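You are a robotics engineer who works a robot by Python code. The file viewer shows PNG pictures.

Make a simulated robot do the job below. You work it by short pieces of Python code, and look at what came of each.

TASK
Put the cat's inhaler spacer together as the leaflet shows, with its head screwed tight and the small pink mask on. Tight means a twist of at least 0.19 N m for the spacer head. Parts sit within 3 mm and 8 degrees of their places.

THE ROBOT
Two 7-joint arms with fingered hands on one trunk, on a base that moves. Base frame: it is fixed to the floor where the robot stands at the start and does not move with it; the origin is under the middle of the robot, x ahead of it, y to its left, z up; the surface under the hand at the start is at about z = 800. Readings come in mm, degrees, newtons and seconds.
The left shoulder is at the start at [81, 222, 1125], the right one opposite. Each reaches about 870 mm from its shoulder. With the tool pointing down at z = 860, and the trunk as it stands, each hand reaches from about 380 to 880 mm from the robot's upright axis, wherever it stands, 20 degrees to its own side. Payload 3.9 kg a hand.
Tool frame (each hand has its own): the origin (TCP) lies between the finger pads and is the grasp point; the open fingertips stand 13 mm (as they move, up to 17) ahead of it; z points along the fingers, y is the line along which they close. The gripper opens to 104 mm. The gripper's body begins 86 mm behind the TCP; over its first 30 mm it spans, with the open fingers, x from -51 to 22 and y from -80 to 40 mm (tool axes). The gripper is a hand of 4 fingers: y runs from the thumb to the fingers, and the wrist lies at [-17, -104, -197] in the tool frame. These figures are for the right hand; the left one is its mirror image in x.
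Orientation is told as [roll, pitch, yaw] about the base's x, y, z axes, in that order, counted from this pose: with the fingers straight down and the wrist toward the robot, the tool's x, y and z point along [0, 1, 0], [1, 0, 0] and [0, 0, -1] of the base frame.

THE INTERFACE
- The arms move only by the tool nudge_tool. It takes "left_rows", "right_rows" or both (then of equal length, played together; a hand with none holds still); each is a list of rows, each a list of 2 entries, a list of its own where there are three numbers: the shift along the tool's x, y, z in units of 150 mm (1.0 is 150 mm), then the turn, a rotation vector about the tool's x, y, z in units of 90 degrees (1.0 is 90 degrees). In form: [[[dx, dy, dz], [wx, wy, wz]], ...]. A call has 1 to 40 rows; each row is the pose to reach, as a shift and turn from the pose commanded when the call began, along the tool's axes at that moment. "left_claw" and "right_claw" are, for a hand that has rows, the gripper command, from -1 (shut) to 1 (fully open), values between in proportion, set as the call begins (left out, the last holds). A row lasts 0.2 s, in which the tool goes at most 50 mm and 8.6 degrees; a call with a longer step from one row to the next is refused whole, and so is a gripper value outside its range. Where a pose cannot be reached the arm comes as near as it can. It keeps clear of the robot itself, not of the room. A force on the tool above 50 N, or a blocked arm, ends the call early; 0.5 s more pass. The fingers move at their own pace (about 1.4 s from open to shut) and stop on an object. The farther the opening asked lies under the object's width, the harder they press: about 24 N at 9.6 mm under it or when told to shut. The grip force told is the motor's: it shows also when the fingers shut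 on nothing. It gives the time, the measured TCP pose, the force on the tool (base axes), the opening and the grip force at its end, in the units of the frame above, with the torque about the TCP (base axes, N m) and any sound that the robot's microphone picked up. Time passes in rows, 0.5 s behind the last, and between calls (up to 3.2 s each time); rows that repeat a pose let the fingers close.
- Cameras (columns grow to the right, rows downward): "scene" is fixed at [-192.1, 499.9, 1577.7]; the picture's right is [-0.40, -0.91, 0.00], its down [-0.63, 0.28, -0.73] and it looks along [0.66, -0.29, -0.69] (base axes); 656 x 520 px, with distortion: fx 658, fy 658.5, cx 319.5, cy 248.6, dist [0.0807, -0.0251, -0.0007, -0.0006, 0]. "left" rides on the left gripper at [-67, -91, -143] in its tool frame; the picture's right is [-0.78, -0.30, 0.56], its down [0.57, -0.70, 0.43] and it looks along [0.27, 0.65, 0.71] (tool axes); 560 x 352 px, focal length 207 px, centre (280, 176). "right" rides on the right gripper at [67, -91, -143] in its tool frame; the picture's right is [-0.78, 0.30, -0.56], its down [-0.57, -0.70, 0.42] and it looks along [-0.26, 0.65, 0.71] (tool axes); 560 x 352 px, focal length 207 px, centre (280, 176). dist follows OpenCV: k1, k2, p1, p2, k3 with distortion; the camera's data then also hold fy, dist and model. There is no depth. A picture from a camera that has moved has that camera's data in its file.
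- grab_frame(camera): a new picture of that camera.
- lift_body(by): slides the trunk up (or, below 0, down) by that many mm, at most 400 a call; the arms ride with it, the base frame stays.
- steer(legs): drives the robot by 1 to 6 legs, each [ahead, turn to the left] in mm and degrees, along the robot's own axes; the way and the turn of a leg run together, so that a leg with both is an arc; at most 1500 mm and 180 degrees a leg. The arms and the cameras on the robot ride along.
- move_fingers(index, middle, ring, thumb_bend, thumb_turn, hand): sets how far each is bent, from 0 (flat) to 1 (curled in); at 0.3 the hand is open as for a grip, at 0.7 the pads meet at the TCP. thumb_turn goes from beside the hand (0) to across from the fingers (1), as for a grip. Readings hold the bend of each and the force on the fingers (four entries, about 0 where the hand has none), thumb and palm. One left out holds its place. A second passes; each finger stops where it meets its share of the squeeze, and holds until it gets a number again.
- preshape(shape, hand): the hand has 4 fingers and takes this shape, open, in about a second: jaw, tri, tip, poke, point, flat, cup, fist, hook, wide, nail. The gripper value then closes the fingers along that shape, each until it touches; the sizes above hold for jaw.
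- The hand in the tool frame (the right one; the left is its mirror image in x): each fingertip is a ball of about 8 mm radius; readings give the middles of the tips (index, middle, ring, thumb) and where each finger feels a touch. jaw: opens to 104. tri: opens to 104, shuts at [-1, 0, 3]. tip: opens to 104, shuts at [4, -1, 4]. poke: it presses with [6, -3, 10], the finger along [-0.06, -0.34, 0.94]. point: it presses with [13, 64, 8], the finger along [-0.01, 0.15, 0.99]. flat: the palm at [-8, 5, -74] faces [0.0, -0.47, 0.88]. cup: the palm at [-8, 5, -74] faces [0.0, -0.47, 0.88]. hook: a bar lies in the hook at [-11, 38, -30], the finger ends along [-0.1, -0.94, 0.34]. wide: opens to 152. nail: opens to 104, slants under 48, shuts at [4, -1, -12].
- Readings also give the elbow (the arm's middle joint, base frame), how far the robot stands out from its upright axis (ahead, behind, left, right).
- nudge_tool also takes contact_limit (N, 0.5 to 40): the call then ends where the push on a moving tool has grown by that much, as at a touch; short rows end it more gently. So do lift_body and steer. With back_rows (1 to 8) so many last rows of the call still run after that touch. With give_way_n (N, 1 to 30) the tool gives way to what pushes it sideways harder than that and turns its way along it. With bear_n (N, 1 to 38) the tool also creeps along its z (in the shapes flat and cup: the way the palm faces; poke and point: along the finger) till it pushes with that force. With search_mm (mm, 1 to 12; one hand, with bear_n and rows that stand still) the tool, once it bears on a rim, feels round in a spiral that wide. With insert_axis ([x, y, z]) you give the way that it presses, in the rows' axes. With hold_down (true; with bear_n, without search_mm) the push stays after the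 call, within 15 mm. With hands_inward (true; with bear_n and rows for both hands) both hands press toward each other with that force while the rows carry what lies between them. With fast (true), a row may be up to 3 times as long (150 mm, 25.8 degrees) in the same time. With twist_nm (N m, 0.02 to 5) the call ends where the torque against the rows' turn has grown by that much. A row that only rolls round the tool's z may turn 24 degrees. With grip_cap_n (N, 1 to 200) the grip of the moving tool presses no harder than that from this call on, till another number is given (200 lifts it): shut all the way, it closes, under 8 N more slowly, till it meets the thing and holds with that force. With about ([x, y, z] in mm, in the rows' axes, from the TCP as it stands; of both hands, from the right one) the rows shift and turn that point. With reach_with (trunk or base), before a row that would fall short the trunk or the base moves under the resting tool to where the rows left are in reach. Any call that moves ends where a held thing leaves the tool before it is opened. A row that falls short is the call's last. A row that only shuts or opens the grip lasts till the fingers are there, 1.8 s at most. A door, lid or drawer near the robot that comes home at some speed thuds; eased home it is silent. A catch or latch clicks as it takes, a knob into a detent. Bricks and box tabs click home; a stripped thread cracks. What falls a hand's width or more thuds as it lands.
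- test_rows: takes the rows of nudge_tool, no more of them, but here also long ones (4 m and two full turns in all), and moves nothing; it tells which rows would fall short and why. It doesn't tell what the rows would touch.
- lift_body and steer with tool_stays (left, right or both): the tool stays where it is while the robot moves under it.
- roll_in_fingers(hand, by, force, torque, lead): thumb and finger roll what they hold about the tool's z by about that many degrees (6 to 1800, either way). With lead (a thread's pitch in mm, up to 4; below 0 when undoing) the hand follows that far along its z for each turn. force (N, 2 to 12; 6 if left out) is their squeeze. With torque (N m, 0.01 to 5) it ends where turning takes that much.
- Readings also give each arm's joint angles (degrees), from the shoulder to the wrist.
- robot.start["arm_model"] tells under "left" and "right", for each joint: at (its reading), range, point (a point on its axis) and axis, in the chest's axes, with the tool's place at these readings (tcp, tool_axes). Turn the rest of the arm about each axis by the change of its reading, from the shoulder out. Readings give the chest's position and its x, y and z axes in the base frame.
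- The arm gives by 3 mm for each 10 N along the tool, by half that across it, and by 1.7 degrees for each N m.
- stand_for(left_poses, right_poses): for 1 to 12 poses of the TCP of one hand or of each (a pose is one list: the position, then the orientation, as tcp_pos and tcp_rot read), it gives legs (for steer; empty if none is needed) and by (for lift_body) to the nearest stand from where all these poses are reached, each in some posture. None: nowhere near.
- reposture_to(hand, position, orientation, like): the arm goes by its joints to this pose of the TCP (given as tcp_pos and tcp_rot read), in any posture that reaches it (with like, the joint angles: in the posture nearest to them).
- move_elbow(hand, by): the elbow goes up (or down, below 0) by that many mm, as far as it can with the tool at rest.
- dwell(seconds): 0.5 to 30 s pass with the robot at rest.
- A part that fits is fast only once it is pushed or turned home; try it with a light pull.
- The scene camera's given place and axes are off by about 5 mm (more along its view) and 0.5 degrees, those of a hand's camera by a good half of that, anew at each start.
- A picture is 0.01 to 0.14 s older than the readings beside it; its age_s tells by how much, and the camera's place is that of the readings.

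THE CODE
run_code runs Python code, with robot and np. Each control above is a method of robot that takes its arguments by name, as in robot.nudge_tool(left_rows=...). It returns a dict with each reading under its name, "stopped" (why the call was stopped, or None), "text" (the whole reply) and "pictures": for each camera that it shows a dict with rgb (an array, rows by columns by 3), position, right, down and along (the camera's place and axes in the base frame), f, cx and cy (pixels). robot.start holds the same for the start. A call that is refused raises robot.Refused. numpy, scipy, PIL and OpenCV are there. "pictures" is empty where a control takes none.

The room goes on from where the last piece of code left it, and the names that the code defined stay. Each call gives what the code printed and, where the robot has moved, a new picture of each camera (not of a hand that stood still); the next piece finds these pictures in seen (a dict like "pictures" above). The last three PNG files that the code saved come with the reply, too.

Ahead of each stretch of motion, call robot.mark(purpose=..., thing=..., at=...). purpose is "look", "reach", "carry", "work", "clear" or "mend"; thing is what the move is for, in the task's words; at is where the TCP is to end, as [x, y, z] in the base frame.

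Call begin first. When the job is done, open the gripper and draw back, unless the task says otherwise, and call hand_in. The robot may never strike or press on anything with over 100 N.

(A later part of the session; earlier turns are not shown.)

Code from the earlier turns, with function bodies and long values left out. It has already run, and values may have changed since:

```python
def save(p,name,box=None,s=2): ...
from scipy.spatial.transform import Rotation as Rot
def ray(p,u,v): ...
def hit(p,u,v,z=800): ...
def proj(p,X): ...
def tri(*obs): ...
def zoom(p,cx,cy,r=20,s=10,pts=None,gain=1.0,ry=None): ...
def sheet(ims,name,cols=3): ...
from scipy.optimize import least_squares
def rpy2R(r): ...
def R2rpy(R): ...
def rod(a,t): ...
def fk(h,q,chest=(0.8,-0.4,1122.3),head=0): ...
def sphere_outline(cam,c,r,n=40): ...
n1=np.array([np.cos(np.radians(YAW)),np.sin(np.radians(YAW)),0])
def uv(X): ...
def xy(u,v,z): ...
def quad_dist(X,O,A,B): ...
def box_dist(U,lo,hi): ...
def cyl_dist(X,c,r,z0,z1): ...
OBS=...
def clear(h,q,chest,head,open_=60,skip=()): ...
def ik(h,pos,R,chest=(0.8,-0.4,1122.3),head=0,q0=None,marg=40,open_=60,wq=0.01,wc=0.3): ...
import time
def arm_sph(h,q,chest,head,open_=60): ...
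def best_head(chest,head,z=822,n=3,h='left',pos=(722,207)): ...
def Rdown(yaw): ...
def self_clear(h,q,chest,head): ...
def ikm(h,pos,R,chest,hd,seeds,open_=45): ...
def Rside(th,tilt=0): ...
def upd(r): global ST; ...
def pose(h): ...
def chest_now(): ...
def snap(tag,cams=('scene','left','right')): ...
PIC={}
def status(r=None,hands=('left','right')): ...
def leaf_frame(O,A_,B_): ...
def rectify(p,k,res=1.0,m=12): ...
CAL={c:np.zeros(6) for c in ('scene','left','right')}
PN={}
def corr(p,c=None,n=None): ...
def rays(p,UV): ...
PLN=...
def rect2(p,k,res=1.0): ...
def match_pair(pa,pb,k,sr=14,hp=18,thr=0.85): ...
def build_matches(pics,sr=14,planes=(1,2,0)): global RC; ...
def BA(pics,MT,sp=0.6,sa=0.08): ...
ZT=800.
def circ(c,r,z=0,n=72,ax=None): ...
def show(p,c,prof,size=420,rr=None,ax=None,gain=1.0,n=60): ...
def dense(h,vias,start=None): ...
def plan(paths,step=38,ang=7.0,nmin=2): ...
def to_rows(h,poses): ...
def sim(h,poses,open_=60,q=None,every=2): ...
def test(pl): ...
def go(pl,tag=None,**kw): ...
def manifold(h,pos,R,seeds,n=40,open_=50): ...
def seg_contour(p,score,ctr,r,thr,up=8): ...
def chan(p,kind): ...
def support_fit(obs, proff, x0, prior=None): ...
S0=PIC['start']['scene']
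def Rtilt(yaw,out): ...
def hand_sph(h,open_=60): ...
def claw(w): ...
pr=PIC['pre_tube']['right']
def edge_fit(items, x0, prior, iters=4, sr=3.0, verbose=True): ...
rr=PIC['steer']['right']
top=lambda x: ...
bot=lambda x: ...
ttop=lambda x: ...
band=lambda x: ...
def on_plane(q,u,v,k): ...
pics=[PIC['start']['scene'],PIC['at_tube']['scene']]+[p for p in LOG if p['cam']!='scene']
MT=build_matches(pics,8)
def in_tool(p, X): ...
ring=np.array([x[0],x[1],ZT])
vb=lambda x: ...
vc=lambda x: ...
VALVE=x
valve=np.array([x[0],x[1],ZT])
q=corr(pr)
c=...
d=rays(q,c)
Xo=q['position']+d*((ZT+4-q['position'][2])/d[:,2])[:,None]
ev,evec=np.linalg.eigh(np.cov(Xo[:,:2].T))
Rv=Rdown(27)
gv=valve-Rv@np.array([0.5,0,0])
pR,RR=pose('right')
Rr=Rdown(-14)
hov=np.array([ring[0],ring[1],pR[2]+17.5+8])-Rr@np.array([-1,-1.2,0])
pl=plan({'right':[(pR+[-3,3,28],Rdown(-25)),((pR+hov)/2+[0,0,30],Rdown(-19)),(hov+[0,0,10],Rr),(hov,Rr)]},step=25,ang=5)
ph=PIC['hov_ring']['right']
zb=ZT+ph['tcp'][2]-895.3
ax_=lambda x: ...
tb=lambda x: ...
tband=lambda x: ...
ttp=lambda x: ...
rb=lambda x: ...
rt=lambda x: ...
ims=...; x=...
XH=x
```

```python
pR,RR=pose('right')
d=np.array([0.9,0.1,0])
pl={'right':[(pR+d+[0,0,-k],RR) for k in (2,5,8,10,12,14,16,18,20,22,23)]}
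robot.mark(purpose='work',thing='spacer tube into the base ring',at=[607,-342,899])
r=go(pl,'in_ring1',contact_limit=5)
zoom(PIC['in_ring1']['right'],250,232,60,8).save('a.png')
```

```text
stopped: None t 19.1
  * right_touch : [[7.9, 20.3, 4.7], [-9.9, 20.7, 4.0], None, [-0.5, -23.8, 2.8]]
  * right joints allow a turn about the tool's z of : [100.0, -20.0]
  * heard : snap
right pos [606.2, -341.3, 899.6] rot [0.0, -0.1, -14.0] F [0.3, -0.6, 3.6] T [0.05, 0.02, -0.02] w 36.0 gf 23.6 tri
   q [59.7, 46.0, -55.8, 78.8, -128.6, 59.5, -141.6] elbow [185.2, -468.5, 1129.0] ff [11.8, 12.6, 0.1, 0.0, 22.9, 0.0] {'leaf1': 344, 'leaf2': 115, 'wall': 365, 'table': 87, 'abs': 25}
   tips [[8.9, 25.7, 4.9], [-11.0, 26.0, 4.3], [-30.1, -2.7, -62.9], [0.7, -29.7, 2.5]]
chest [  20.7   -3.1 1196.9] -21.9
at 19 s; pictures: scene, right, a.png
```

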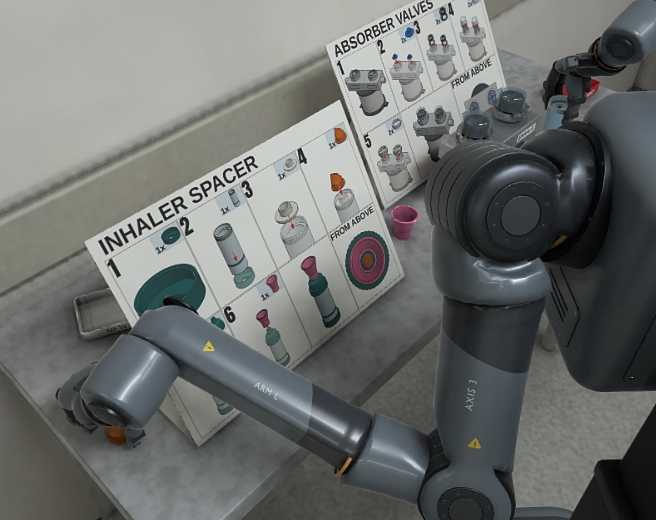

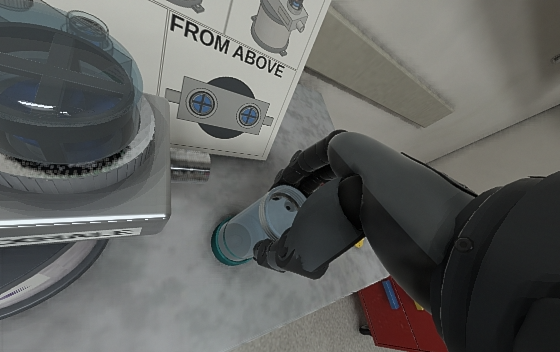

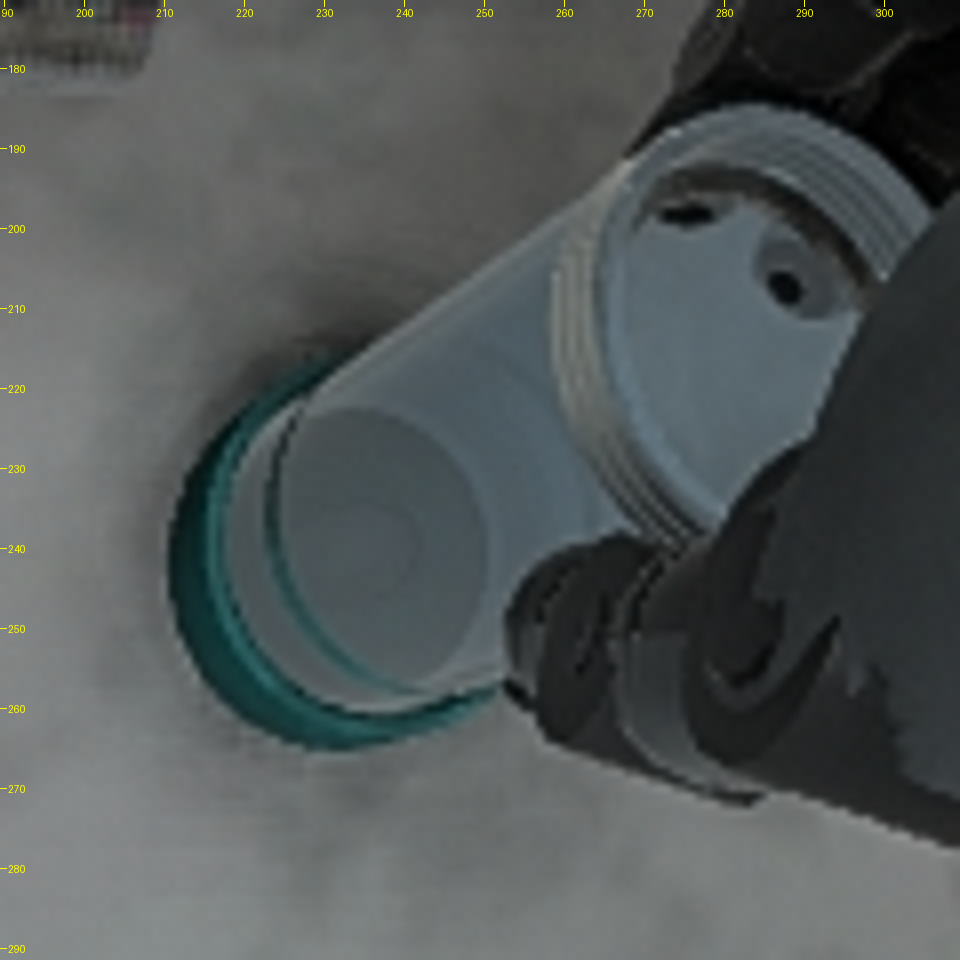

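```python
pR,RR=pose('right')
robot.mark(purpose='work',thing='press the tube home in the base ring and try it with a light pull',at=[606,-341,899])
r=go({'right':[(pR,RR)]*4},None,bear_n=12)
z_seat=pose('right')[0][2]
pR,RR=pose('right')
r=go({'right':[(pR+[0,0,3],RR),(pR+[-3,-1,8],RR),(pR+[-12,-4,13],RR),(pR+[-25,-8,14],RR),(pR+[-34,-11,13],RR),(pR+[-37,-12,12],RR)]},'pull1')
zoom(PIC['pull1']['right'],250,232,60,8).save('a.png')
```

```text
stopped: None t 20.0
  * left_mean force : [-0.04, 0.02, 0.02]
  * right_mean force : [0.24, -1.03, 7.67]
  * right_touch : [[7.6, 21.0, 4.1], [-9.6, 21.0, 4.0], None, [-0.8, -23.3, 2.8]]
  * right joints allow a turn about the tool's z of : [100.0, -20.0]
right pos [607.1, -340.7, 899.2] rot [0.1, -0.2, -14.0] F [-0.8, -1.4, 9.6] T [-0.01, 0.06, 0.0] w 36.0 gf 23.9 tri
   q [59.7, 45.8, -55.8, 78.3, -128.6, 59.1, -141.7] elbow [183.4, -465.5, 1124.6] ff [11.8, 13.0, 0.0, 0.0, 23.9, 0.1] {'leaf1': 345, 'leaf2': 114, 'wall': 364, 'table': 86, 'abs': 23}
   tips [[8.9, 25.7, 4.9], [-11.0, 26.0, 4.3], [-30.1, -2.7, -62.9], [0.7, -29.7, 2.5]]
chest [  20.6   -3.6 1196.5] -21.9
stopped: None t 21.7
  * right_touch : [[8.2, 20.4, 3.3], [-10.0, 21.2, 3.7], None, [-0.2, -24.4, 3.3]]
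  * right joints allow a turn about the tool's z of : [130.0, -20.0]
right pos [570.4, -352.8, 903.4] rot [0.0, 0.0, -14.0] F [-0.1, -0.2, -1.4] T [-0.04, -0.03, -0.01] w 35.7 gf 23.8 tri
   q [56.7, 53.3, -55.3, 88.2, -127.6, 60.2, -139.2] elbow [155.1, -488.8, 1132.3] ff [11.4, 12.4, 0.1, 0.1, 23.0, 0.0] {'leaf1': 357, 'leaf2': 151, 'wall': 403, 'table': 91, 'abs': 55}
   tips [[8.9, 25.7, 4.9], [-11.0, 26.0, 4.3], [-30.1, -2.7, -62.9], [1.2, -30.6, 2.8]]
chest [  21.8   -3.8 1196.8] -21.9
at 22 s; pictures: scene, right, a.png
```

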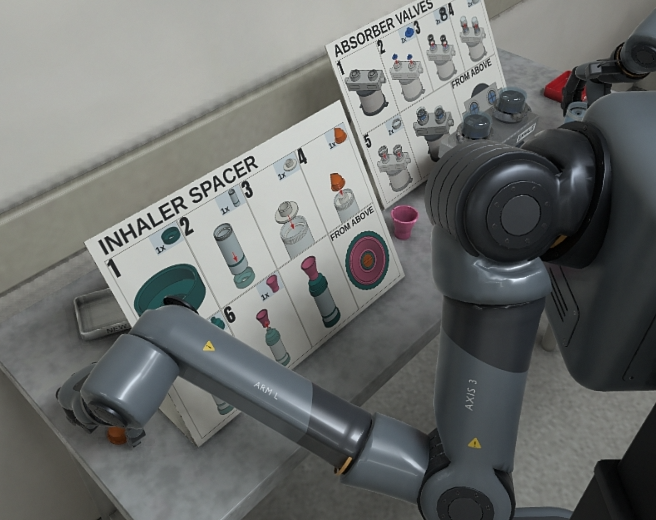

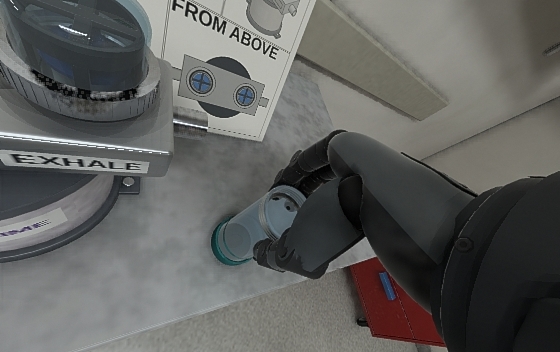

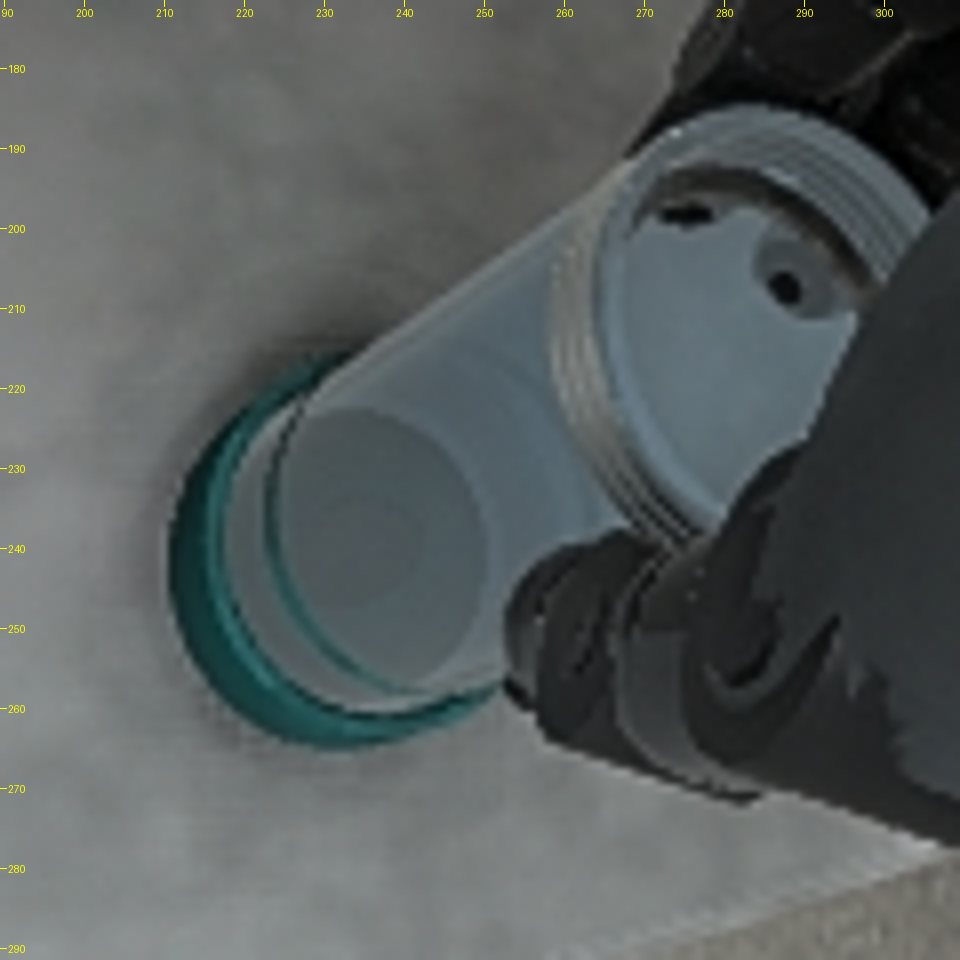

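```python
pR,RR=pose('right')
robot.mark(purpose='carry',thing='spacer tube with its base ring',at=[570,-353,899])
r=go({'right':[(pR+[0,0,-k],RR) for k in (1.5,3,4,4.6)]},'set1',contact_limit=2.5)
pv=PIC['grip_tube']['left']
x,ims=edge_fit([(pv,vb,(-60,110),'orange',-1),(pv,vc,(-50,60),'white',-1)],VALVE,[5,5,0.1,0.1,0.1]);print(in_tool(pv,[x[0],x[1],ZT]))
ims[0].save('a.png')
pL,RL=pose('left')
robot.mark(purpose='reach',thing='orange valve',at=[341,551,813])
r=go({'left':[(pL+[0,0,-k],RL) for k in (3,5.5,7.5,9,10.5,12,13)]},'valve_touch',contact_limit=2)
```

```text
stopped: None t 22.8
  * right_touch : [[8.4, 21.3, 4.0], [-10.0, 21.2, 4.1], None, [0.1, -24.2, 2.7]]
  * right joints allow a turn about the tool's z of : [130.0, -20.0]
right pos [569.3, -353.3, 899.7] rot [0.0, 0.0, -14.0] F [-0.8, 0.9, 0.5] T [0.01, 0.05, -0.02] w 35.7 gf 23.6 tri
   q [56.5, 53.2, -55.4, 87.9, -127.8, 59.7, -139.2] elbow [155.8, -487.6, 1131.1] ff [11.4, 12.5, 0.1, 0.0, 22.9, 0.0] {'leaf1': 357, 'leaf2': 149, 'wall': 403, 'table': 89, 'abs': 53}
   tips [[8.9, 25.7, 4.9], [-11.0, 26.0, 4.3], [-30.1, -2.7, -62.9], [1.2, -30.6, 2.8]]
chest [  21.7   -3.7 1196.8] -21.9
[339.77, 552.7, 17.53, 14.32, 12.1] rms px [0.31, 0.48]
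[ 1.6 -0.4 21.6]
stopped: stopped in row 7 (left hand): the force on the tool changed by as much as was asked; the commanded pose now lies on the row's line, as far along as the tool got t 24.7
  * left_touch : [[-13.8, 33.6, 13.4], None, None, None]
  * right_touch : [[8.0, 21.2, 3.9], [-9.8, 21.0, 4.9], None, [-1.6, -25.4, 3.3]]
  * left joints allow a turn about the tool's z of : [200.0, -230.0]
  * stopped in row 7 (left hand) : the force on the tool changed by as much as was asked; the commanded pose now lies on the row's line, as far along as the tool got
left pos [339.4, 550.8, 812.2] rot [0.0, 0.1, 27.1] F [-0.1, -0.5, 0.7] T [0.06, -0.04, 0.0] w 48.3 gf 0.0 tri
   q [-31.0, -1.2, 65.9, 121.6, 37.7, -71.7, -14.5] elbow [36.2, 239.9, 940.7] ff [0.5, 0.1, 0.1, 0.0, 0.0, 0.0] {'leaf1': 28, 'leaf2': 507, 'wall': 276, 'table': -1, 'abs': 437}
   tips [[-9.5, 32.6, 4.1], [11.3, 32.5, 3.5], [29.8, -7.1, -53.6], [-0.3, -33.0, 1.8]]
chest [  22.2   -3.7 1194.2] -21.9
at 25 s; pictures: scene, right, left, a.png
```

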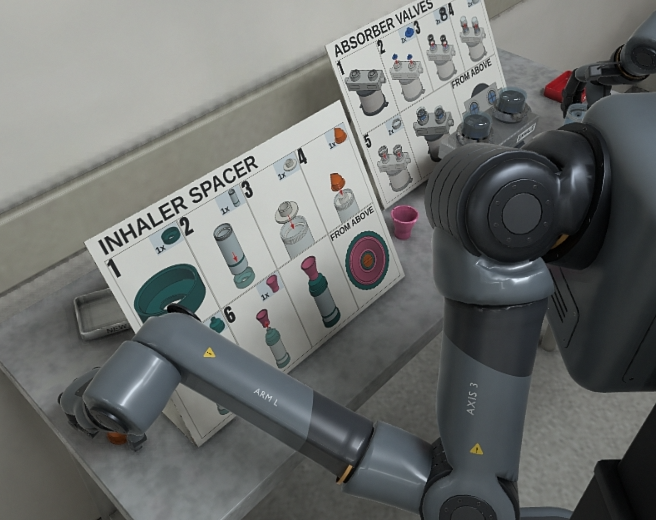

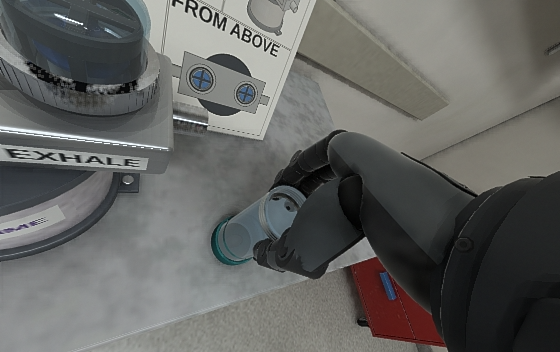

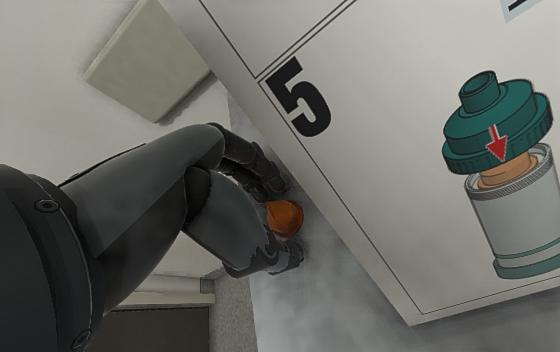

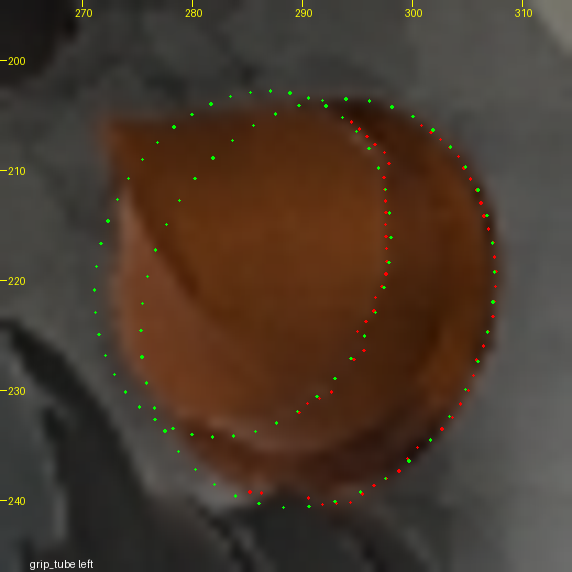

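```python
pL,RL=pose('left');pR,RR=pose('right')
robot.mark(purpose='reach',thing='orange valve (the right hand lets go of the tube)',at=[339,551,813])
r=go({'left':[(pL+[0,0,1.3],RL)]*5,'right':[(pR,RR)]*5},'valve_grip',left_claw=-1,right_claw=claw(66),grip_cap_n=10)
sheet([zoom(PIC['valve_grip']['left'],280,215,45,7),zoom(PIC['valve_grip']['right'],255,228,62,5)],'a.png',2)
```

```text
stopped: None t 26.2
  * left_mean force : [0.09, -0.01, -0.05]
  * left_touch : [[-6.0, 10.8, 4.7], [6.4, 11.6, 11.9], None, [-0.2, -16.3, 1.6]]
  * right_mean force : [0.34, -0.2, 0.13]
  * left joints allow a turn about the tool's z of : [200.0, -230.0]
  * right joints allow a turn about the tool's z of : [130.0, -20.0]
left pos [340.9, 551.9, 814.1] rot [0.1, 0.1, 27.1] F [0.3, 0.5, 0.7] T [0.04, -0.06, -0.01] w 20.6 gf 4.4 tri
   q [-31.0, -1.1, 66.0, 121.7, 37.7, -71.9, -14.3] elbow [36.2, 239.9, 940.7] ff [1.3, 1.4, 0.0, 0.1, 1.9, 0.1] {'leaf1': 28, 'leaf2': 508, 'wall': 276, 'table': 0, 'abs': 437}
   tips [[-7.6, 16.8, 4.2], [12.0, 15.5, 4.5], [29.8, -7.1, -53.6], [0.2, -23.1, 2.9]]
right pos [569.1, -353.4, 899.5] rot [0.0, 0.0, -14.0] F [-0.3, 1.0, 0.3] T [0.0, -0.05, 0.03] w 66.8 gf 0.0 tri
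   q [56.6, 53.2, -55.4, 88.0, -127.7, 59.9, -139.3] elbow [153.7, -492.1, 1129.1] ff [0.0, 0.0, 0.0, 0.1, 0.1, 0.0] {'leaf1': 356, 'leaf2': 137, 'wall': 401, 'table': 87, 'abs': 52}
   tips [[10.8, 40.6, 4.8], [-10.6, 40.9, 4.2], [-30.2, -7.0, -54.8], [0.6, -41.7, 2.8]]
chest [  22.4   -3.6 1194.2] -21.9
at 26 s; pictures: scene, right, left, a.png
```

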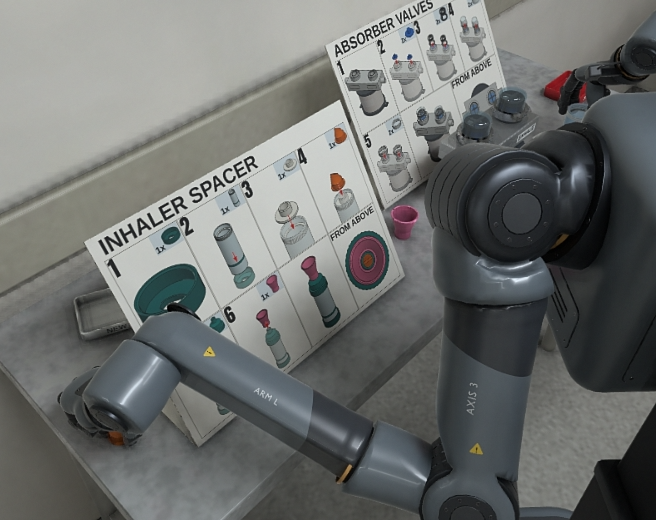

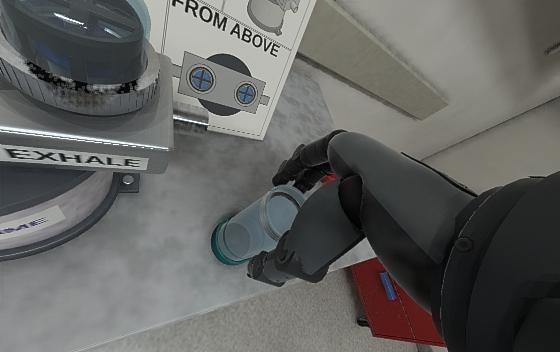

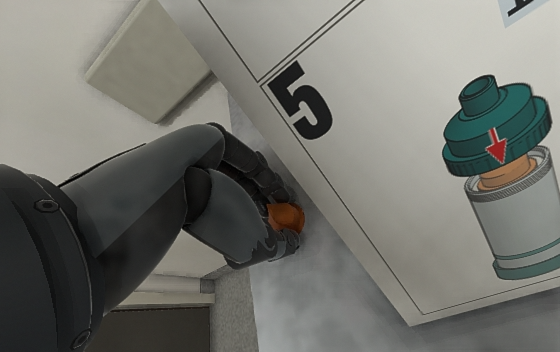

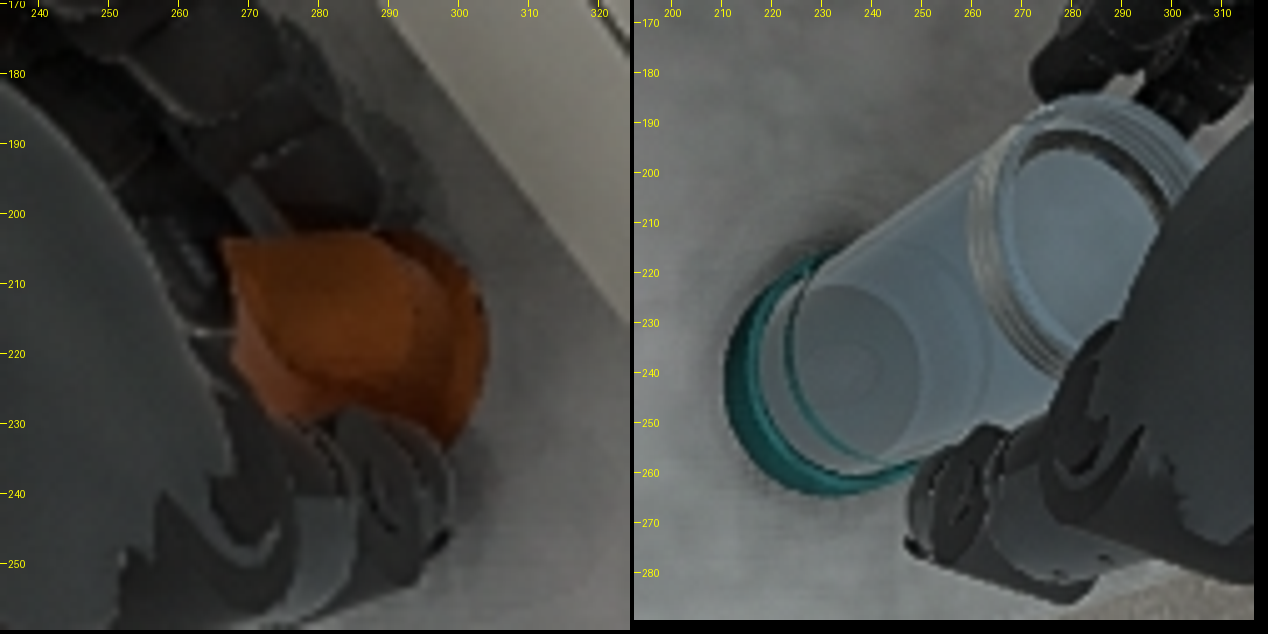

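```python
sl=PIC['steer']['left'];lr=PIC['lift']['right']
dt=lambda x:([x[0],x[1],ZT+x[3]],x[2],None);dh=lambda x:([x[0],x[1],ZT+x[5]],x[4],None)
x,ims=edge_fit([(sl,dt,(0,360),'white',-1),(lr,dt,(-90,90),'white',-1),(S0,dt,(-170,-110),'white',-1),(sl,dh,(0,360),'white',1),(lr,dh,(-90,90),'white',1),(S0,dh,(0,360),'white',1)],[453,-23,21,2.5,8,13],[5,5,2,2,2,3])
DISC=x;disc=np.array([x[0],x[1],ZT]);sheet(ims,'a.png',3)
pR,RR=pose('right')
Rd=Rdown(-12)
pl=plan({'right':[(pR+[0,0,42],RR),([500,-300,985],Rdown(-14)),([415,-150,980],Rdown(-12)),(disc+[-12,-8,130],Rd),(disc+[0,0,75],Rd)]})
print(len(pl['right']));sim('right',pl['right'],42);test(pl)
```

```text
[451.46, -23.86, 21.12, 3.55, 7.81, 13.53] rms px [0.16, 0.14, 0.14, 0.12, 0.24, 0.16]
16
0 [ 569.1 -353.4  907.9] [  57.   54.  -55.   89. -127.   61. -139.] 0.0 elb [ 154. -490. 1134.] [359, 141, 402, 95, 58] 254
2 [ 554.4 -343.6  963. ] [  60.   58.  -52.   95. -123.   67. -138.] 0.0 elb [ 147. -498. 1157.] [364, 178, 412, 150, 60] 261
4 [ 499.9 -299.9  985. ] [  60.   62.  -51.  110. -124.   73. -128.] 0.0 elb [ 129. -508. 1168.] [342, 219, 447, 172, 40] 268
6 [ 453.1 -242.3  984.1] [  60.   61.  -52.  121. -127.   80. -118.] 0.0 elb [ 136. -505. 1165.] [311, 238, 469, 171, 45] 210
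8 [ 419.1 -176.8  981.5] [  63.   52.  -55.  128. -131.   89. -109.] 0.0 elb [ 173. -484. 1153.] [273, 243, 476, 169, 51] 155
10 [ 419.4 -104.2  971.5] [  67.   37.  -60.  123. -136.   96. -102.] 0.0 elb [ 231. -432. 1137.] [200, 215, 448, 159, 22] 128
12 [435.4 -39.4 940.6] [  69.   23.  -66.  113. -143.   97.  -98.] 0.0 elb [ 267. -372. 1119.] [129, 166, 410, 128, 21] 119
14 [449.9 -24.  883.3] [  66.   19.  -71.  106. -148.   91.  -97.] 0.0 elb [ 267. -354. 1097.] [105, 120, 391, 70, 6] 126
15 [451.5 -23.9 875. ] [  66.   19.  -72.  105. -149.   90.  -97.] 0.0 elb [ 266. -353. 1094.] [102, 115, 389, 62, 5] 128
every row is in reach
right fingertips at the last pose, as now bent (base frame): [[494.0, -22.0, 872.0], [489.0, -43.0, 872.0], [439.0, -52.0, 931.0], [411.0, -15.0, 873.0]]
at 26 s; pictures: scene, a.png
```

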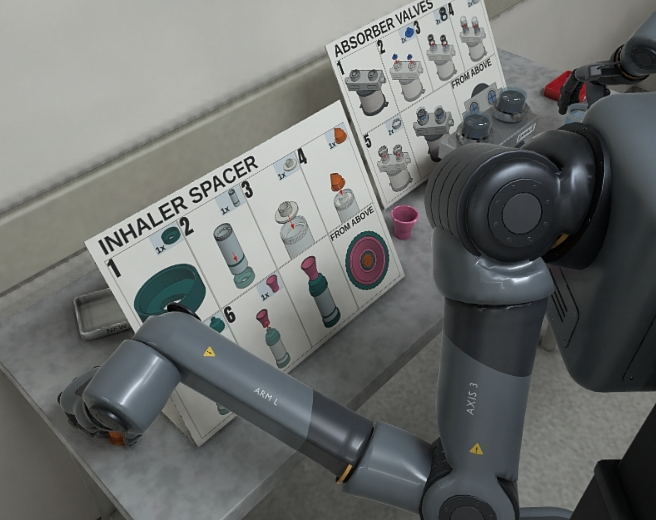

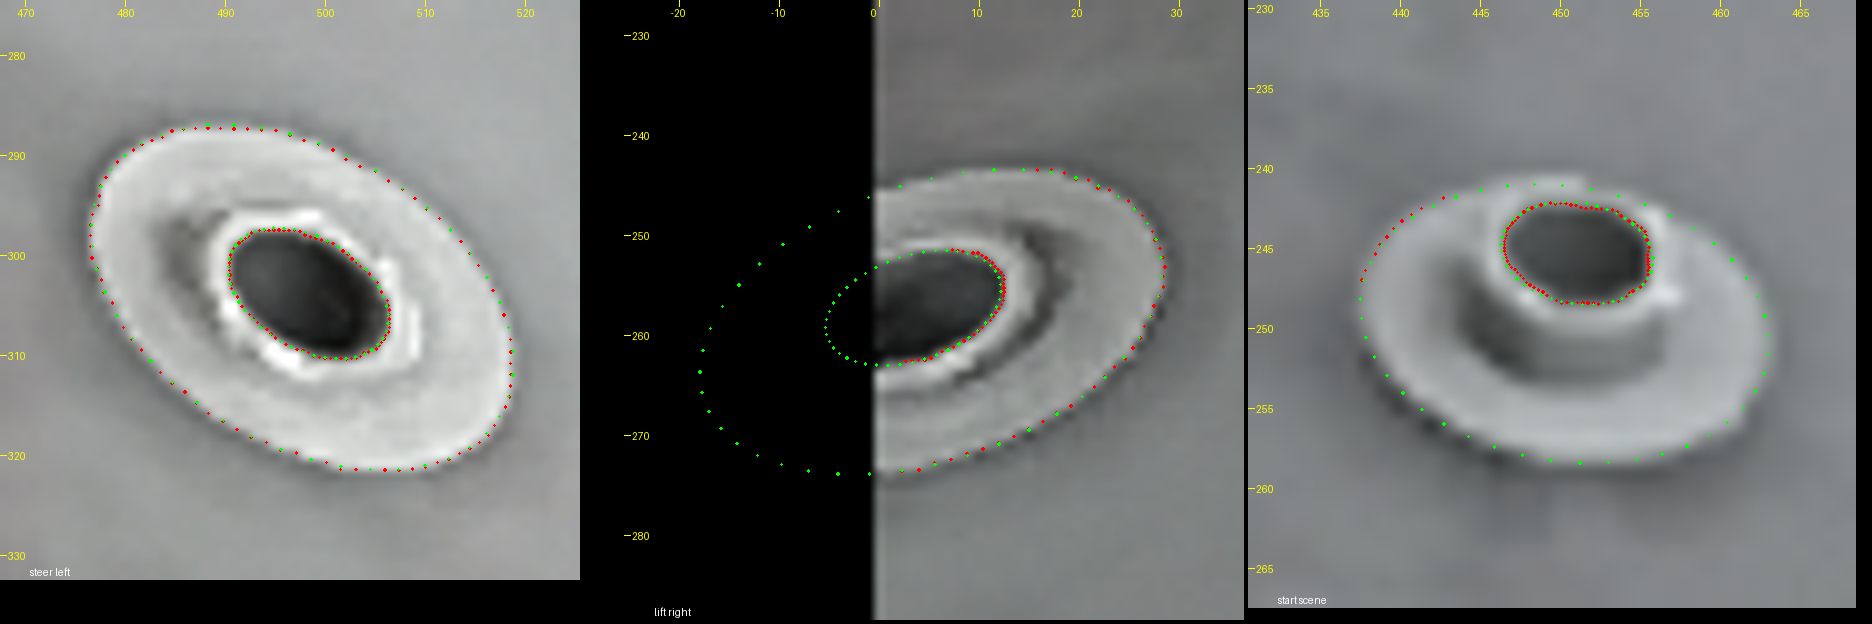

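```python
sheet([zoom(sl,457,205,48,6),zoom(lr,95,205,48,6),zoom(S0,468,150,48,6),zoom(PIC['steer']['right'],85,140,48,6),zoom(lr,200,225,48,6),zoom(PIC['hov_ring']['right'],170,180,72,4)],'a.png',3)
```

```text
at 26 s; pictures: a.png
```

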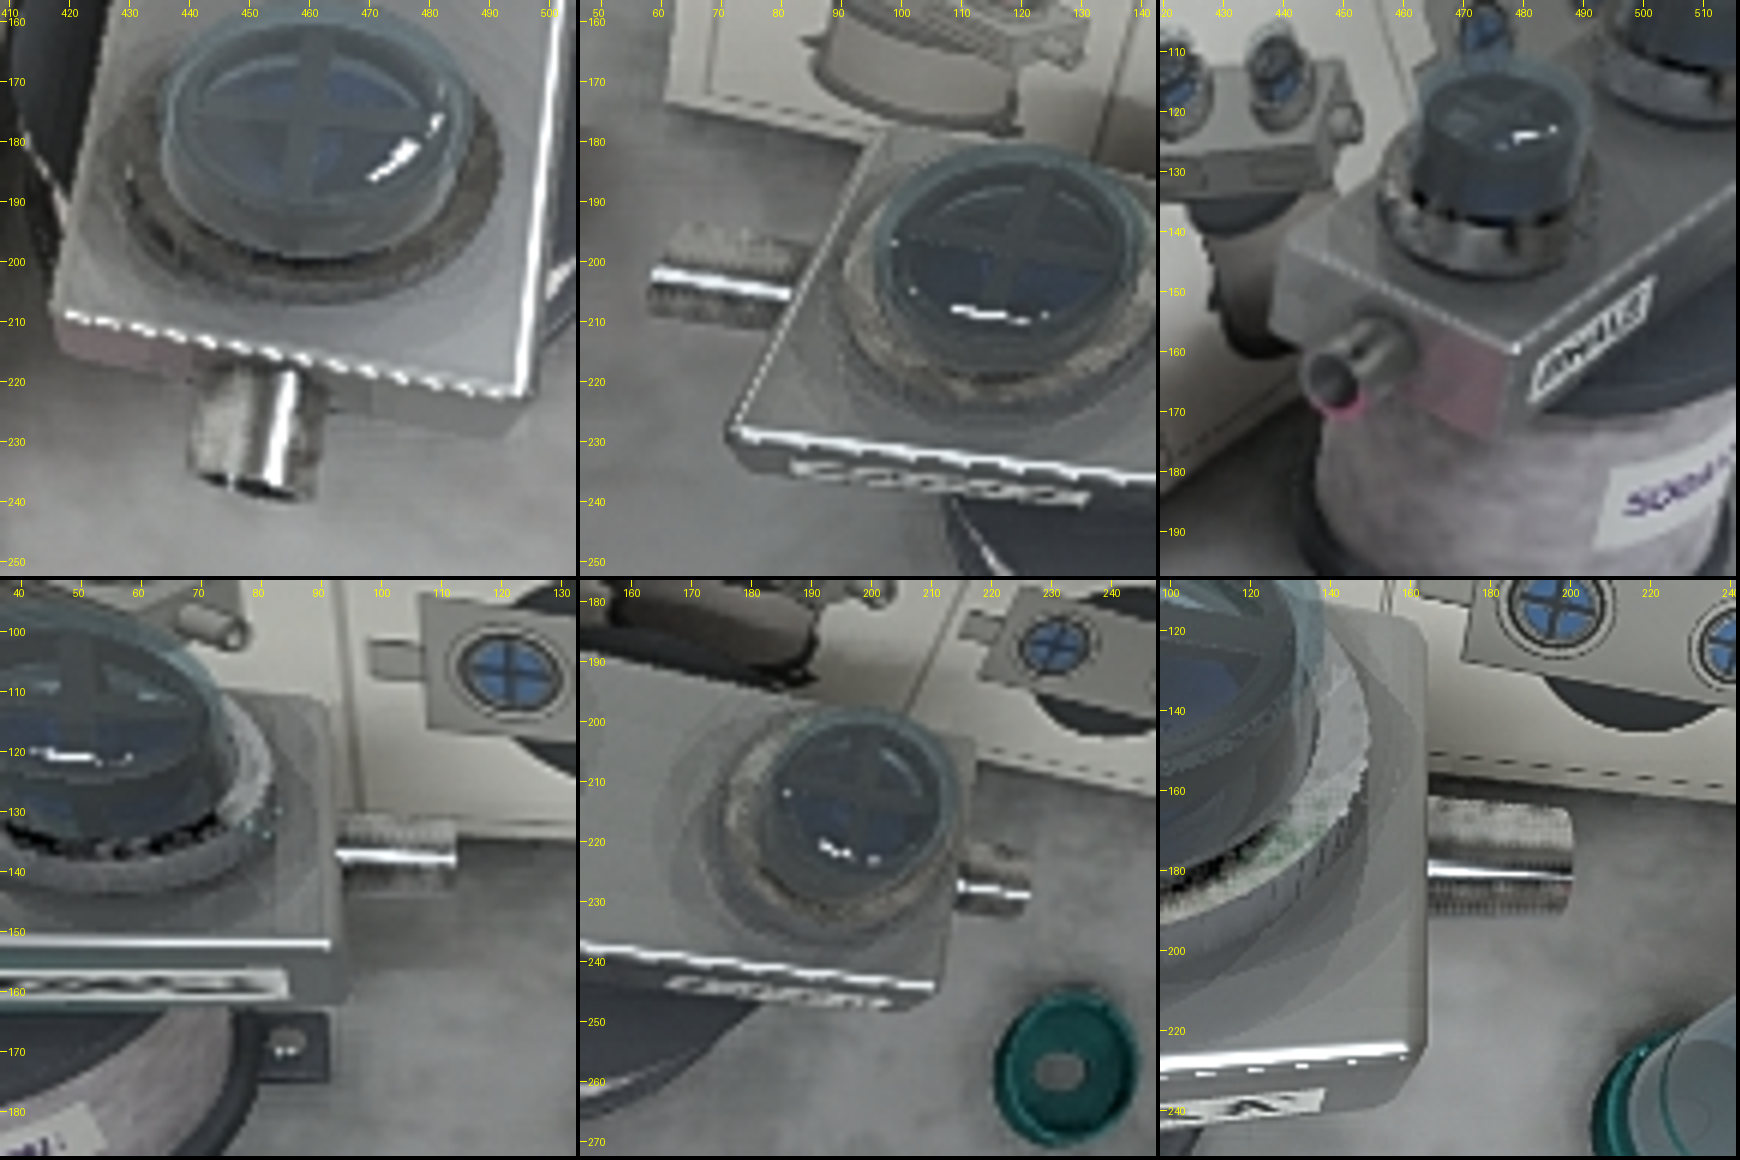

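```python
qs,ql_,qr_,qrs,qh=corr(S0),corr(sl),corr(lr),corr(rr),corr(ph)
for nm,ob in dict(FL=[(qs,478.7,159.7),(ql_,495.5,222),(qr_,72,228.5)],BL=[(qs,440.5,144),(ql_,418,208.5),(qr_,95.5,177)],FR=[(qr_,210.5,244),(qrs,91.5,152),(qh,160,224.5)],portL=[(qs,447.7,165.5),(ql_,450,237),(qr_,59,202.5)],portR=[(qr_,226,226.5),(qrs,112.3,137.5),(qh,200,177.5)],domeL=[(qs,477,119),(ql_,461.5,175),(qr_,118,196)],domeR=[(qs,513,94),(qr_,199,211)]).items():
    X,e=tri(*ob);print(nm,X,uv(X),e)
```

```text
FL [503.4 -89.7 934. ] [ 434.5 -269.4  934. ] [0.1, 0.1, 0.2]
BL [573.1 -60.5 931.1] [ 510.2 -268.1  931.1] [1.8, 1.7, 1.8]
FR [ 569.5 -255.4  933.3] [ 434.7 -447.9  933.3] [0.1, 0.1, 0.0]
portL [527.5 -50.3 918.3] [ 471.5 -241.8  918.3] [1.1, 1.7, 1.9]
portR [ 614.2 -267.5  920.3] [ 471.8 -475.7  920.3] [0.9, 1.4, 0.7]
domeL [ 550.9 -109.8  977.5] [ 471.2 -305.7  977.5] [0.2, 0.9, 1.0]
domeR [ 589.3 -206.6  978.2] [ 471.2 -409.9  978.2] [0.8, 0.8]
at 26 s; pictures: none, as the robot has not moved
```

```python
OBS['abs']=lambda X:np.minimum.reduce([cyl_dist(X,xy(471.5,-358.5,0),70,ZT,905),box_dist(uv(X),(433,-449,903),(511,-268,935)),box_dist(uv(X),(462,-476,909),(481,-242,929)),cyl_dist(X,(551,-110),30,930,982),cyl_dist(X,(589.3,-206.6),30,930,982)])
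OBS['table']=lambda X:box_dist(uv(X),(330,-846,765),(900,450,799))
OBS['mask']=lambda X:cyl_dist(X,(521,30),23,ZT,850)
Rd=Rdown(-8)
pl=plan({'right':[(pR+[0,0,42],RR),([497,-300,980],Rdown(-14)),([415,-160,965],Rdown(-12)),(disc-38*n1+[0,-8,115],Rd),(disc-18*n1+[0,0,62],Rd)]})
print(len(pl['right']));sim('right',pl['right'],42);test(pl)
robot.mark(purpose='reach',thing='white valve disc',at=[451,-24,816])
r=go(pl,'pre_disc');status(None,('left',));print(r.get('left_touch'))
```

```text
16
0 [ 569.1 -353.4  907.7] [  57.   54.  -55.   89. -127.   61. -139.] 0.0 elb [ 154. -489. 1134.] [359, 141, 402, 96, 72, 312] 254
2 [ 554.5 -344.1  960.3] [  60.   58.  -52.   95. -124.   66. -138.] 0.0 elb [ 147. -498. 1156.] [364, 176, 412, 148, 68, 340] 261
4 [ 499.8 -302.9  979.9] [  59.   63.  -51.  110. -124.   73. -129.] 0.0 elb [ 127. -509. 1167.] [343, 217, 448, 168, 57, 323] 268
6 [ 453.2 -248.3  977. ] [  59.   61.  -52.  121. -128.   80. -118.] 0.0 elb [ 131. -506. 1163.] [312, 236, 471, 165, 60, 274] 212
8 [ 419.1 -185.8  969.2] [  61.   54.  -55.  128. -133.   88. -109.] 0.0 elb [ 163. -488. 1148.] [279, 240, 479, 157, 64, 221] 158
10 [ 415.1 -116.1  954.1] [  64.   40.  -61.  125. -138.   93. -104.] 0.0 elb [ 215. -444. 1128.] [207, 213, 456, 142, 42, 157] 129
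12 [415.9 -52.2 922.3] [  65.   28.  -67.  118. -145.   95. -100.] 0.0 elb [ 249. -393. 1106.] [135, 176, 431, 110, 35, 93] 108
14 [431.7 -31.2 869.6] [  63.   22.  -72.  110. -151.   89.  -99.] 0.0 elb [ 253. -370. 1085.] [105, 130, 409, 58, 26, 43] 115
15 [434.7 -30.5 862. ] [  62.   22.  -73.  109. -151.   88.  -99.] 0.0 elb [ 252. -368. 1082.] [105, 124, 406, 50, 23, 38] 117
every row is in reach
right fingertips at the last pose, as now bent (base frame): [[477.0, -25.0, 859.0], [474.0, -47.0, 859.0], [424.0, -59.0, 918.0], [393.0, -25.0, 860.0]]
stopped: None t 29.9
  * left_touch : [[-6.6, 9.6, 3.4], [7.1, 11.5, 12.4], None, [0.7, -14.8, 2.3]]
  * right joints allow a turn about the tool's z of : [320.0, -60.0]
right pos [437.2, -31.5, 862.3] rot [0.0, -0.1, -8.1] F [0.1, 0.2, -0.1] T [-0.01, 0.02, -0.02] w 66.8 gf 0.0 tri
   q [63.2, 21.7, -73.3, 108.5, -150.8, 87.9, -98.8] elbow [251.6, -367.1, 1084.4] ff [0.0, 0.0, 0.0, 0.0, 0.1, 0.0] {'leaf1': 104, 'leaf2': 123, 'wall': 404, 'table': 51, 'abs': 22, 'mask': 37}
   tips [[10.8, 40.6, 4.8], [-10.6, 40.9, 4.2], [-30.3, -6.3, -54.6], [0.6, -41.7, 2.8]]
chest [  22.3   -3.6 1194.7] -21.9
left pos [340.7, 551.8, 814.3] rot [0.1, 0.1, 27.1] F [-0.1, 0.5, 2.3] T [0.01, -0.03, -0.04] w 18.0 gf 10.4 tri
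   q [-31.0, -1.2, 66.0, 121.7, 37.7, -71.8, -14.4] elbow [36.2, 239.9, 940.7] ff [5.1, 4.8, 0.0, 0.0, 9.2, 0.0] {'leaf1': 28, 'leaf2': 508, 'wall': 276, 'table': 1, 'abs': 455, 'mask': 440}
   tips [[-8.5, 15.1, 3.8], [10.7, 14.3, 3.7], [29.6, -5.0, -64.8], [0.2, -20.3, 3.1]]
chest [  22.3   -3.6 1194.7] -21.9
[[-6.6, 9.6, 3.4], [7.1, 11.5, 12.4], None, [0.7, -14.8, 2.3]]
at 30 s; pictures: scene, right
```

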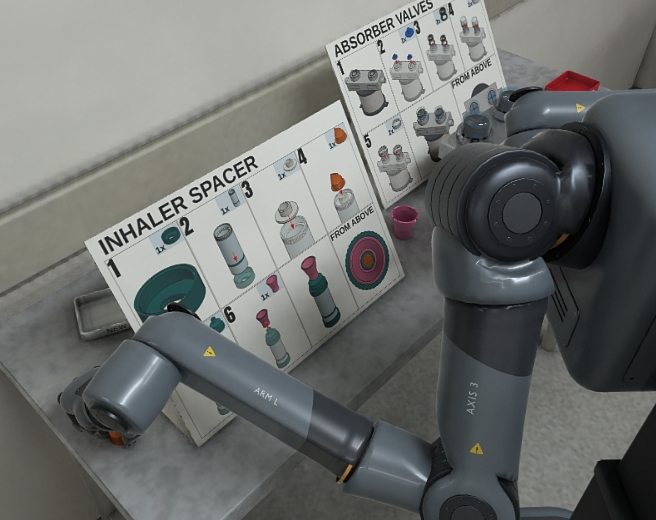

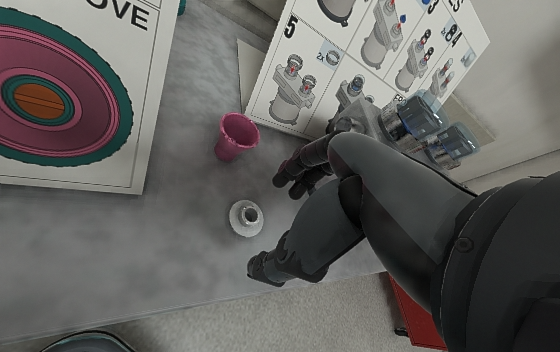

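```python
def cam_coords(p,X):
    q=corr(p);return np.stack([q['right'],q['down'],q['along']])@(np.array(X,float)-q['position'])
EXTRA=[(ph,cam_coords(ph,tb(XH)[0]+ax_(XH)*91),np.array([-1.2,-1.0,4.3]),np.array([0.5,0.5,2.5]))]
def BA(pics,MT,sp=0.6,sa=0.08):
    cams=['scene','left','right'];hp=[i for i,p in enumerate(pics) if p['cam']!='scene']
    def unpack(x):
        cal={c:x[6*i:6*i+6] for i,c in enumerate(cams)};pl={}
        for n,k in enumerate((0,1,2)):
            O,M,ext=PLN[k];d=x[18+3*n:21+3*n];Cn=O+M[:,0]*ext[1]/2+M[:,1]*ext[3]/2
            M2=M@Rot.from_rotvec(np.radians([d[1],d[2],0])).as_matrix();Cn=Cn+M[:,2]*d[0]
            pl[k]=(Cn-M2[:,0]*ext[1]/2-M2[:,1]*ext[3]/2,M2)
        pn={i:x[27+6*n:33+6*n] for n,i in enumerate(hp)}
        return cal,pl,pn
    NR={}
    for n,(i,j,k,m) in enumerate(MT):
        NR[n]=[(lambda d:np.stack([d@pics[a]['right'],d@pics[a]['down'],d@pics[a]['along']],1))(rays(pics[a],U)) for a,U in ((i,m[:,:2]),(j,m[:,2:]))]
    def res(x,full=True):
        cal,pl,pn=unpack(x);Q=[corr(p,cal[p['cam']],pn.get(i,np.zeros(6))) for i,p in enumerate(pics)];e=[]
        MM=[np.stack([q['right'],q['down'],q['along']]) for q in Q]
        for n,(i,j,k,m) in enumerate(MT):
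            O,M=pl[k];X=[]
            for a,nr in zip((i,j),NR[n]):
                d=nr@MM[a];o=Q[a]['position'];X.append(o+d*(((O-o)@M[:,2])/(d@M[:,2]))[:,None])
            dd=((X[0]-X[1])@M[:,:2]).ravel()/(0.6 if k else 1.0)
            dd=np.sign(dd)*np.sqrt(np.log1p(dd*dd))
            e.append(dd*(min(1,np.sqrt(12/len(m))) if full else 1))
        if not full: return e
        e.append(x[:6]/[5,5,8,.5,.5,.5]);e.append(x[6:18]/([3,3,4,.3,.3,.3]*2))
        e.append(x[19:21]/0.01);e.append(x[[21,22,23,24,25,26]]/20);e.append([(pl[0][0][2]-799.0)/0.7])
        e.append(x[27:]/np.tile([sp]*3+[sa]*3,len(hp)))
        for p,pc,tt,sg in EXTRA:
            q=corr(p,cal[p['cam']],np.zeros(6));e.append((p['R'].T@(q['position']+pc@np.stack([q['right'],q['down'],q['along']])-p['tcp'])-tt)/sg)
        return np.concatenate(e)
    x0=np.concatenate([CAL[c] for c in cams]+[np.zeros(9)]+[PN.get((pics[i]['tag'],pics[i]['cam']),np.zeros(6)) for i in hp])
    s=least_squares(res,x0,max_nfev=12)
    cal,pl,pn=unpack(s.x);sd=np.sqrt(np.diag(np.linalg.inv(s.jac.T@s.jac)))
    for i,c in enumerate(cams): CAL[c]=cal[c].copy();print(c,np.round(cal[c],2).tolist(),'sd',np.round(sd[6*i:6*i+6],2).tolist())
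    for k in pl: PLN[k][0],PLN[k][1]=pl[k]
    for i in hp: PN[(pics[i]['tag'],pics[i]['cam'])]=pn[i].copy()
    e=res(s.x,False);print('rms',[round(float(np.sqrt(np.mean(np.concatenate([a for a,mt in zip(e,MT) if mt[2]==k]or[[0]])**2))),2) for k in (0,1,2)],'table z',round(PLN[0][0][2],1),'+-',round(sd[18],1),'extra',s.fun[-3*len(EXTRA):])
    return s
KEY=[('start','scene'),('at_tube','scene'),('start','left'),('start','right'),('lift','left'),('lift','right'),('steer','left'),('steer','right'),('pre_tube','left'),('pre_tube','right'),('at_tube','left'),('at_tube','right'),('hov_ring','right'),('valve_grip','right'),('valve_grip','left'),('pre_disc','right')]
def recal():
    global pics,MT
    pics=[PIC[t][c] for t,c in KEY];t0=time.time();MT=build_matches(pics,8)
    print({KEY[a]:sum(len(m) for i,j,k,m in MT if a in(i,j)) for a in range(len(KEY))});s=BA(pics,MT);print(round(time.time()-t0),'s')
recal();ZT=float(round(PLN[0][0][2],1))
pd_=PIC['pre_disc']['right']
x,ims=edge_fit([(pd_,dt,(-60,60),'white',-1),(pd_,lambda x:([x[0],x[1],ZT+0.5],x[2],None),(110,230),'white',-1),(pd_,dh,(0,360),'white',1),(sl,dt,(0,360),'white',-1),(lr,dt,(-90,90),'white',-1),(sl,dh,(0,360),'white',1),(lr,dh,(-90,90),'white',1),(S0,dh,(0,360),'white',1)],DISC,[5,5,2,2,2,3])
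DISC=x;disc=np.array([x[0],x[1],ZT]);sheet(ims[:1]+[zoom(pd_,250,190,80,4)],'a.png',3);print(in_tool(pd_,disc),PN[('pre_disc','right')])
```

```text
{('start', 'scene'): 707, ('at_tube', 'scene'): 702, ('start', 'left'): 331, ('start', 'right'): 768, ('lift', 'left'): 528, ('lift', 'right'): 856, ('steer', 'left'): 855, ('steer', 'right'): 483, ('pre_tube', 'left'): 7, ('pre_tube', 'right'): 184, ('at_tube', 'left'): 4, ('at_tube', 'right'): 127, ('hov_ring', 'right'): 227, ('valve_grip', 'right'): 183, ('valve_grip', 'left'): 4, ('pre_disc', 'right'): 444}
scene [-2.54, 1.86, 5.91, -0.2, 0.14, 0.45] sd [1.45, 1.07, 1.49, 0.05, 0.06, 0.06]
left [4.17, -0.36, 1.55, 0.03, 0.2, 0.09] sd [0.87, 0.77, 0.81, 0.07, 0.08, 0.07]
right [1.88, -0.75, -3.56, -0.03, 0.27, 0.15] sd [0.58, 0.57, 0.62, 0.07, 0.06, 0.07]
rms [0.43, 0.83, 0.67] table z 799.1 +- 0.7 extra [ 0.9 -1.   0.1]
28 s
[452.96, -26.08, 21.03, 3.9, 7.81, 13.92] rms px [0.21, 0.86, 0.19, 0.2, 0.17, 0.14, 0.19, 0.16]
[ 6.8 14.8 63. ] [-0.5 -0.3 -0.1 -0.  -0.   0. ]
at 30 s; pictures: a.png
```

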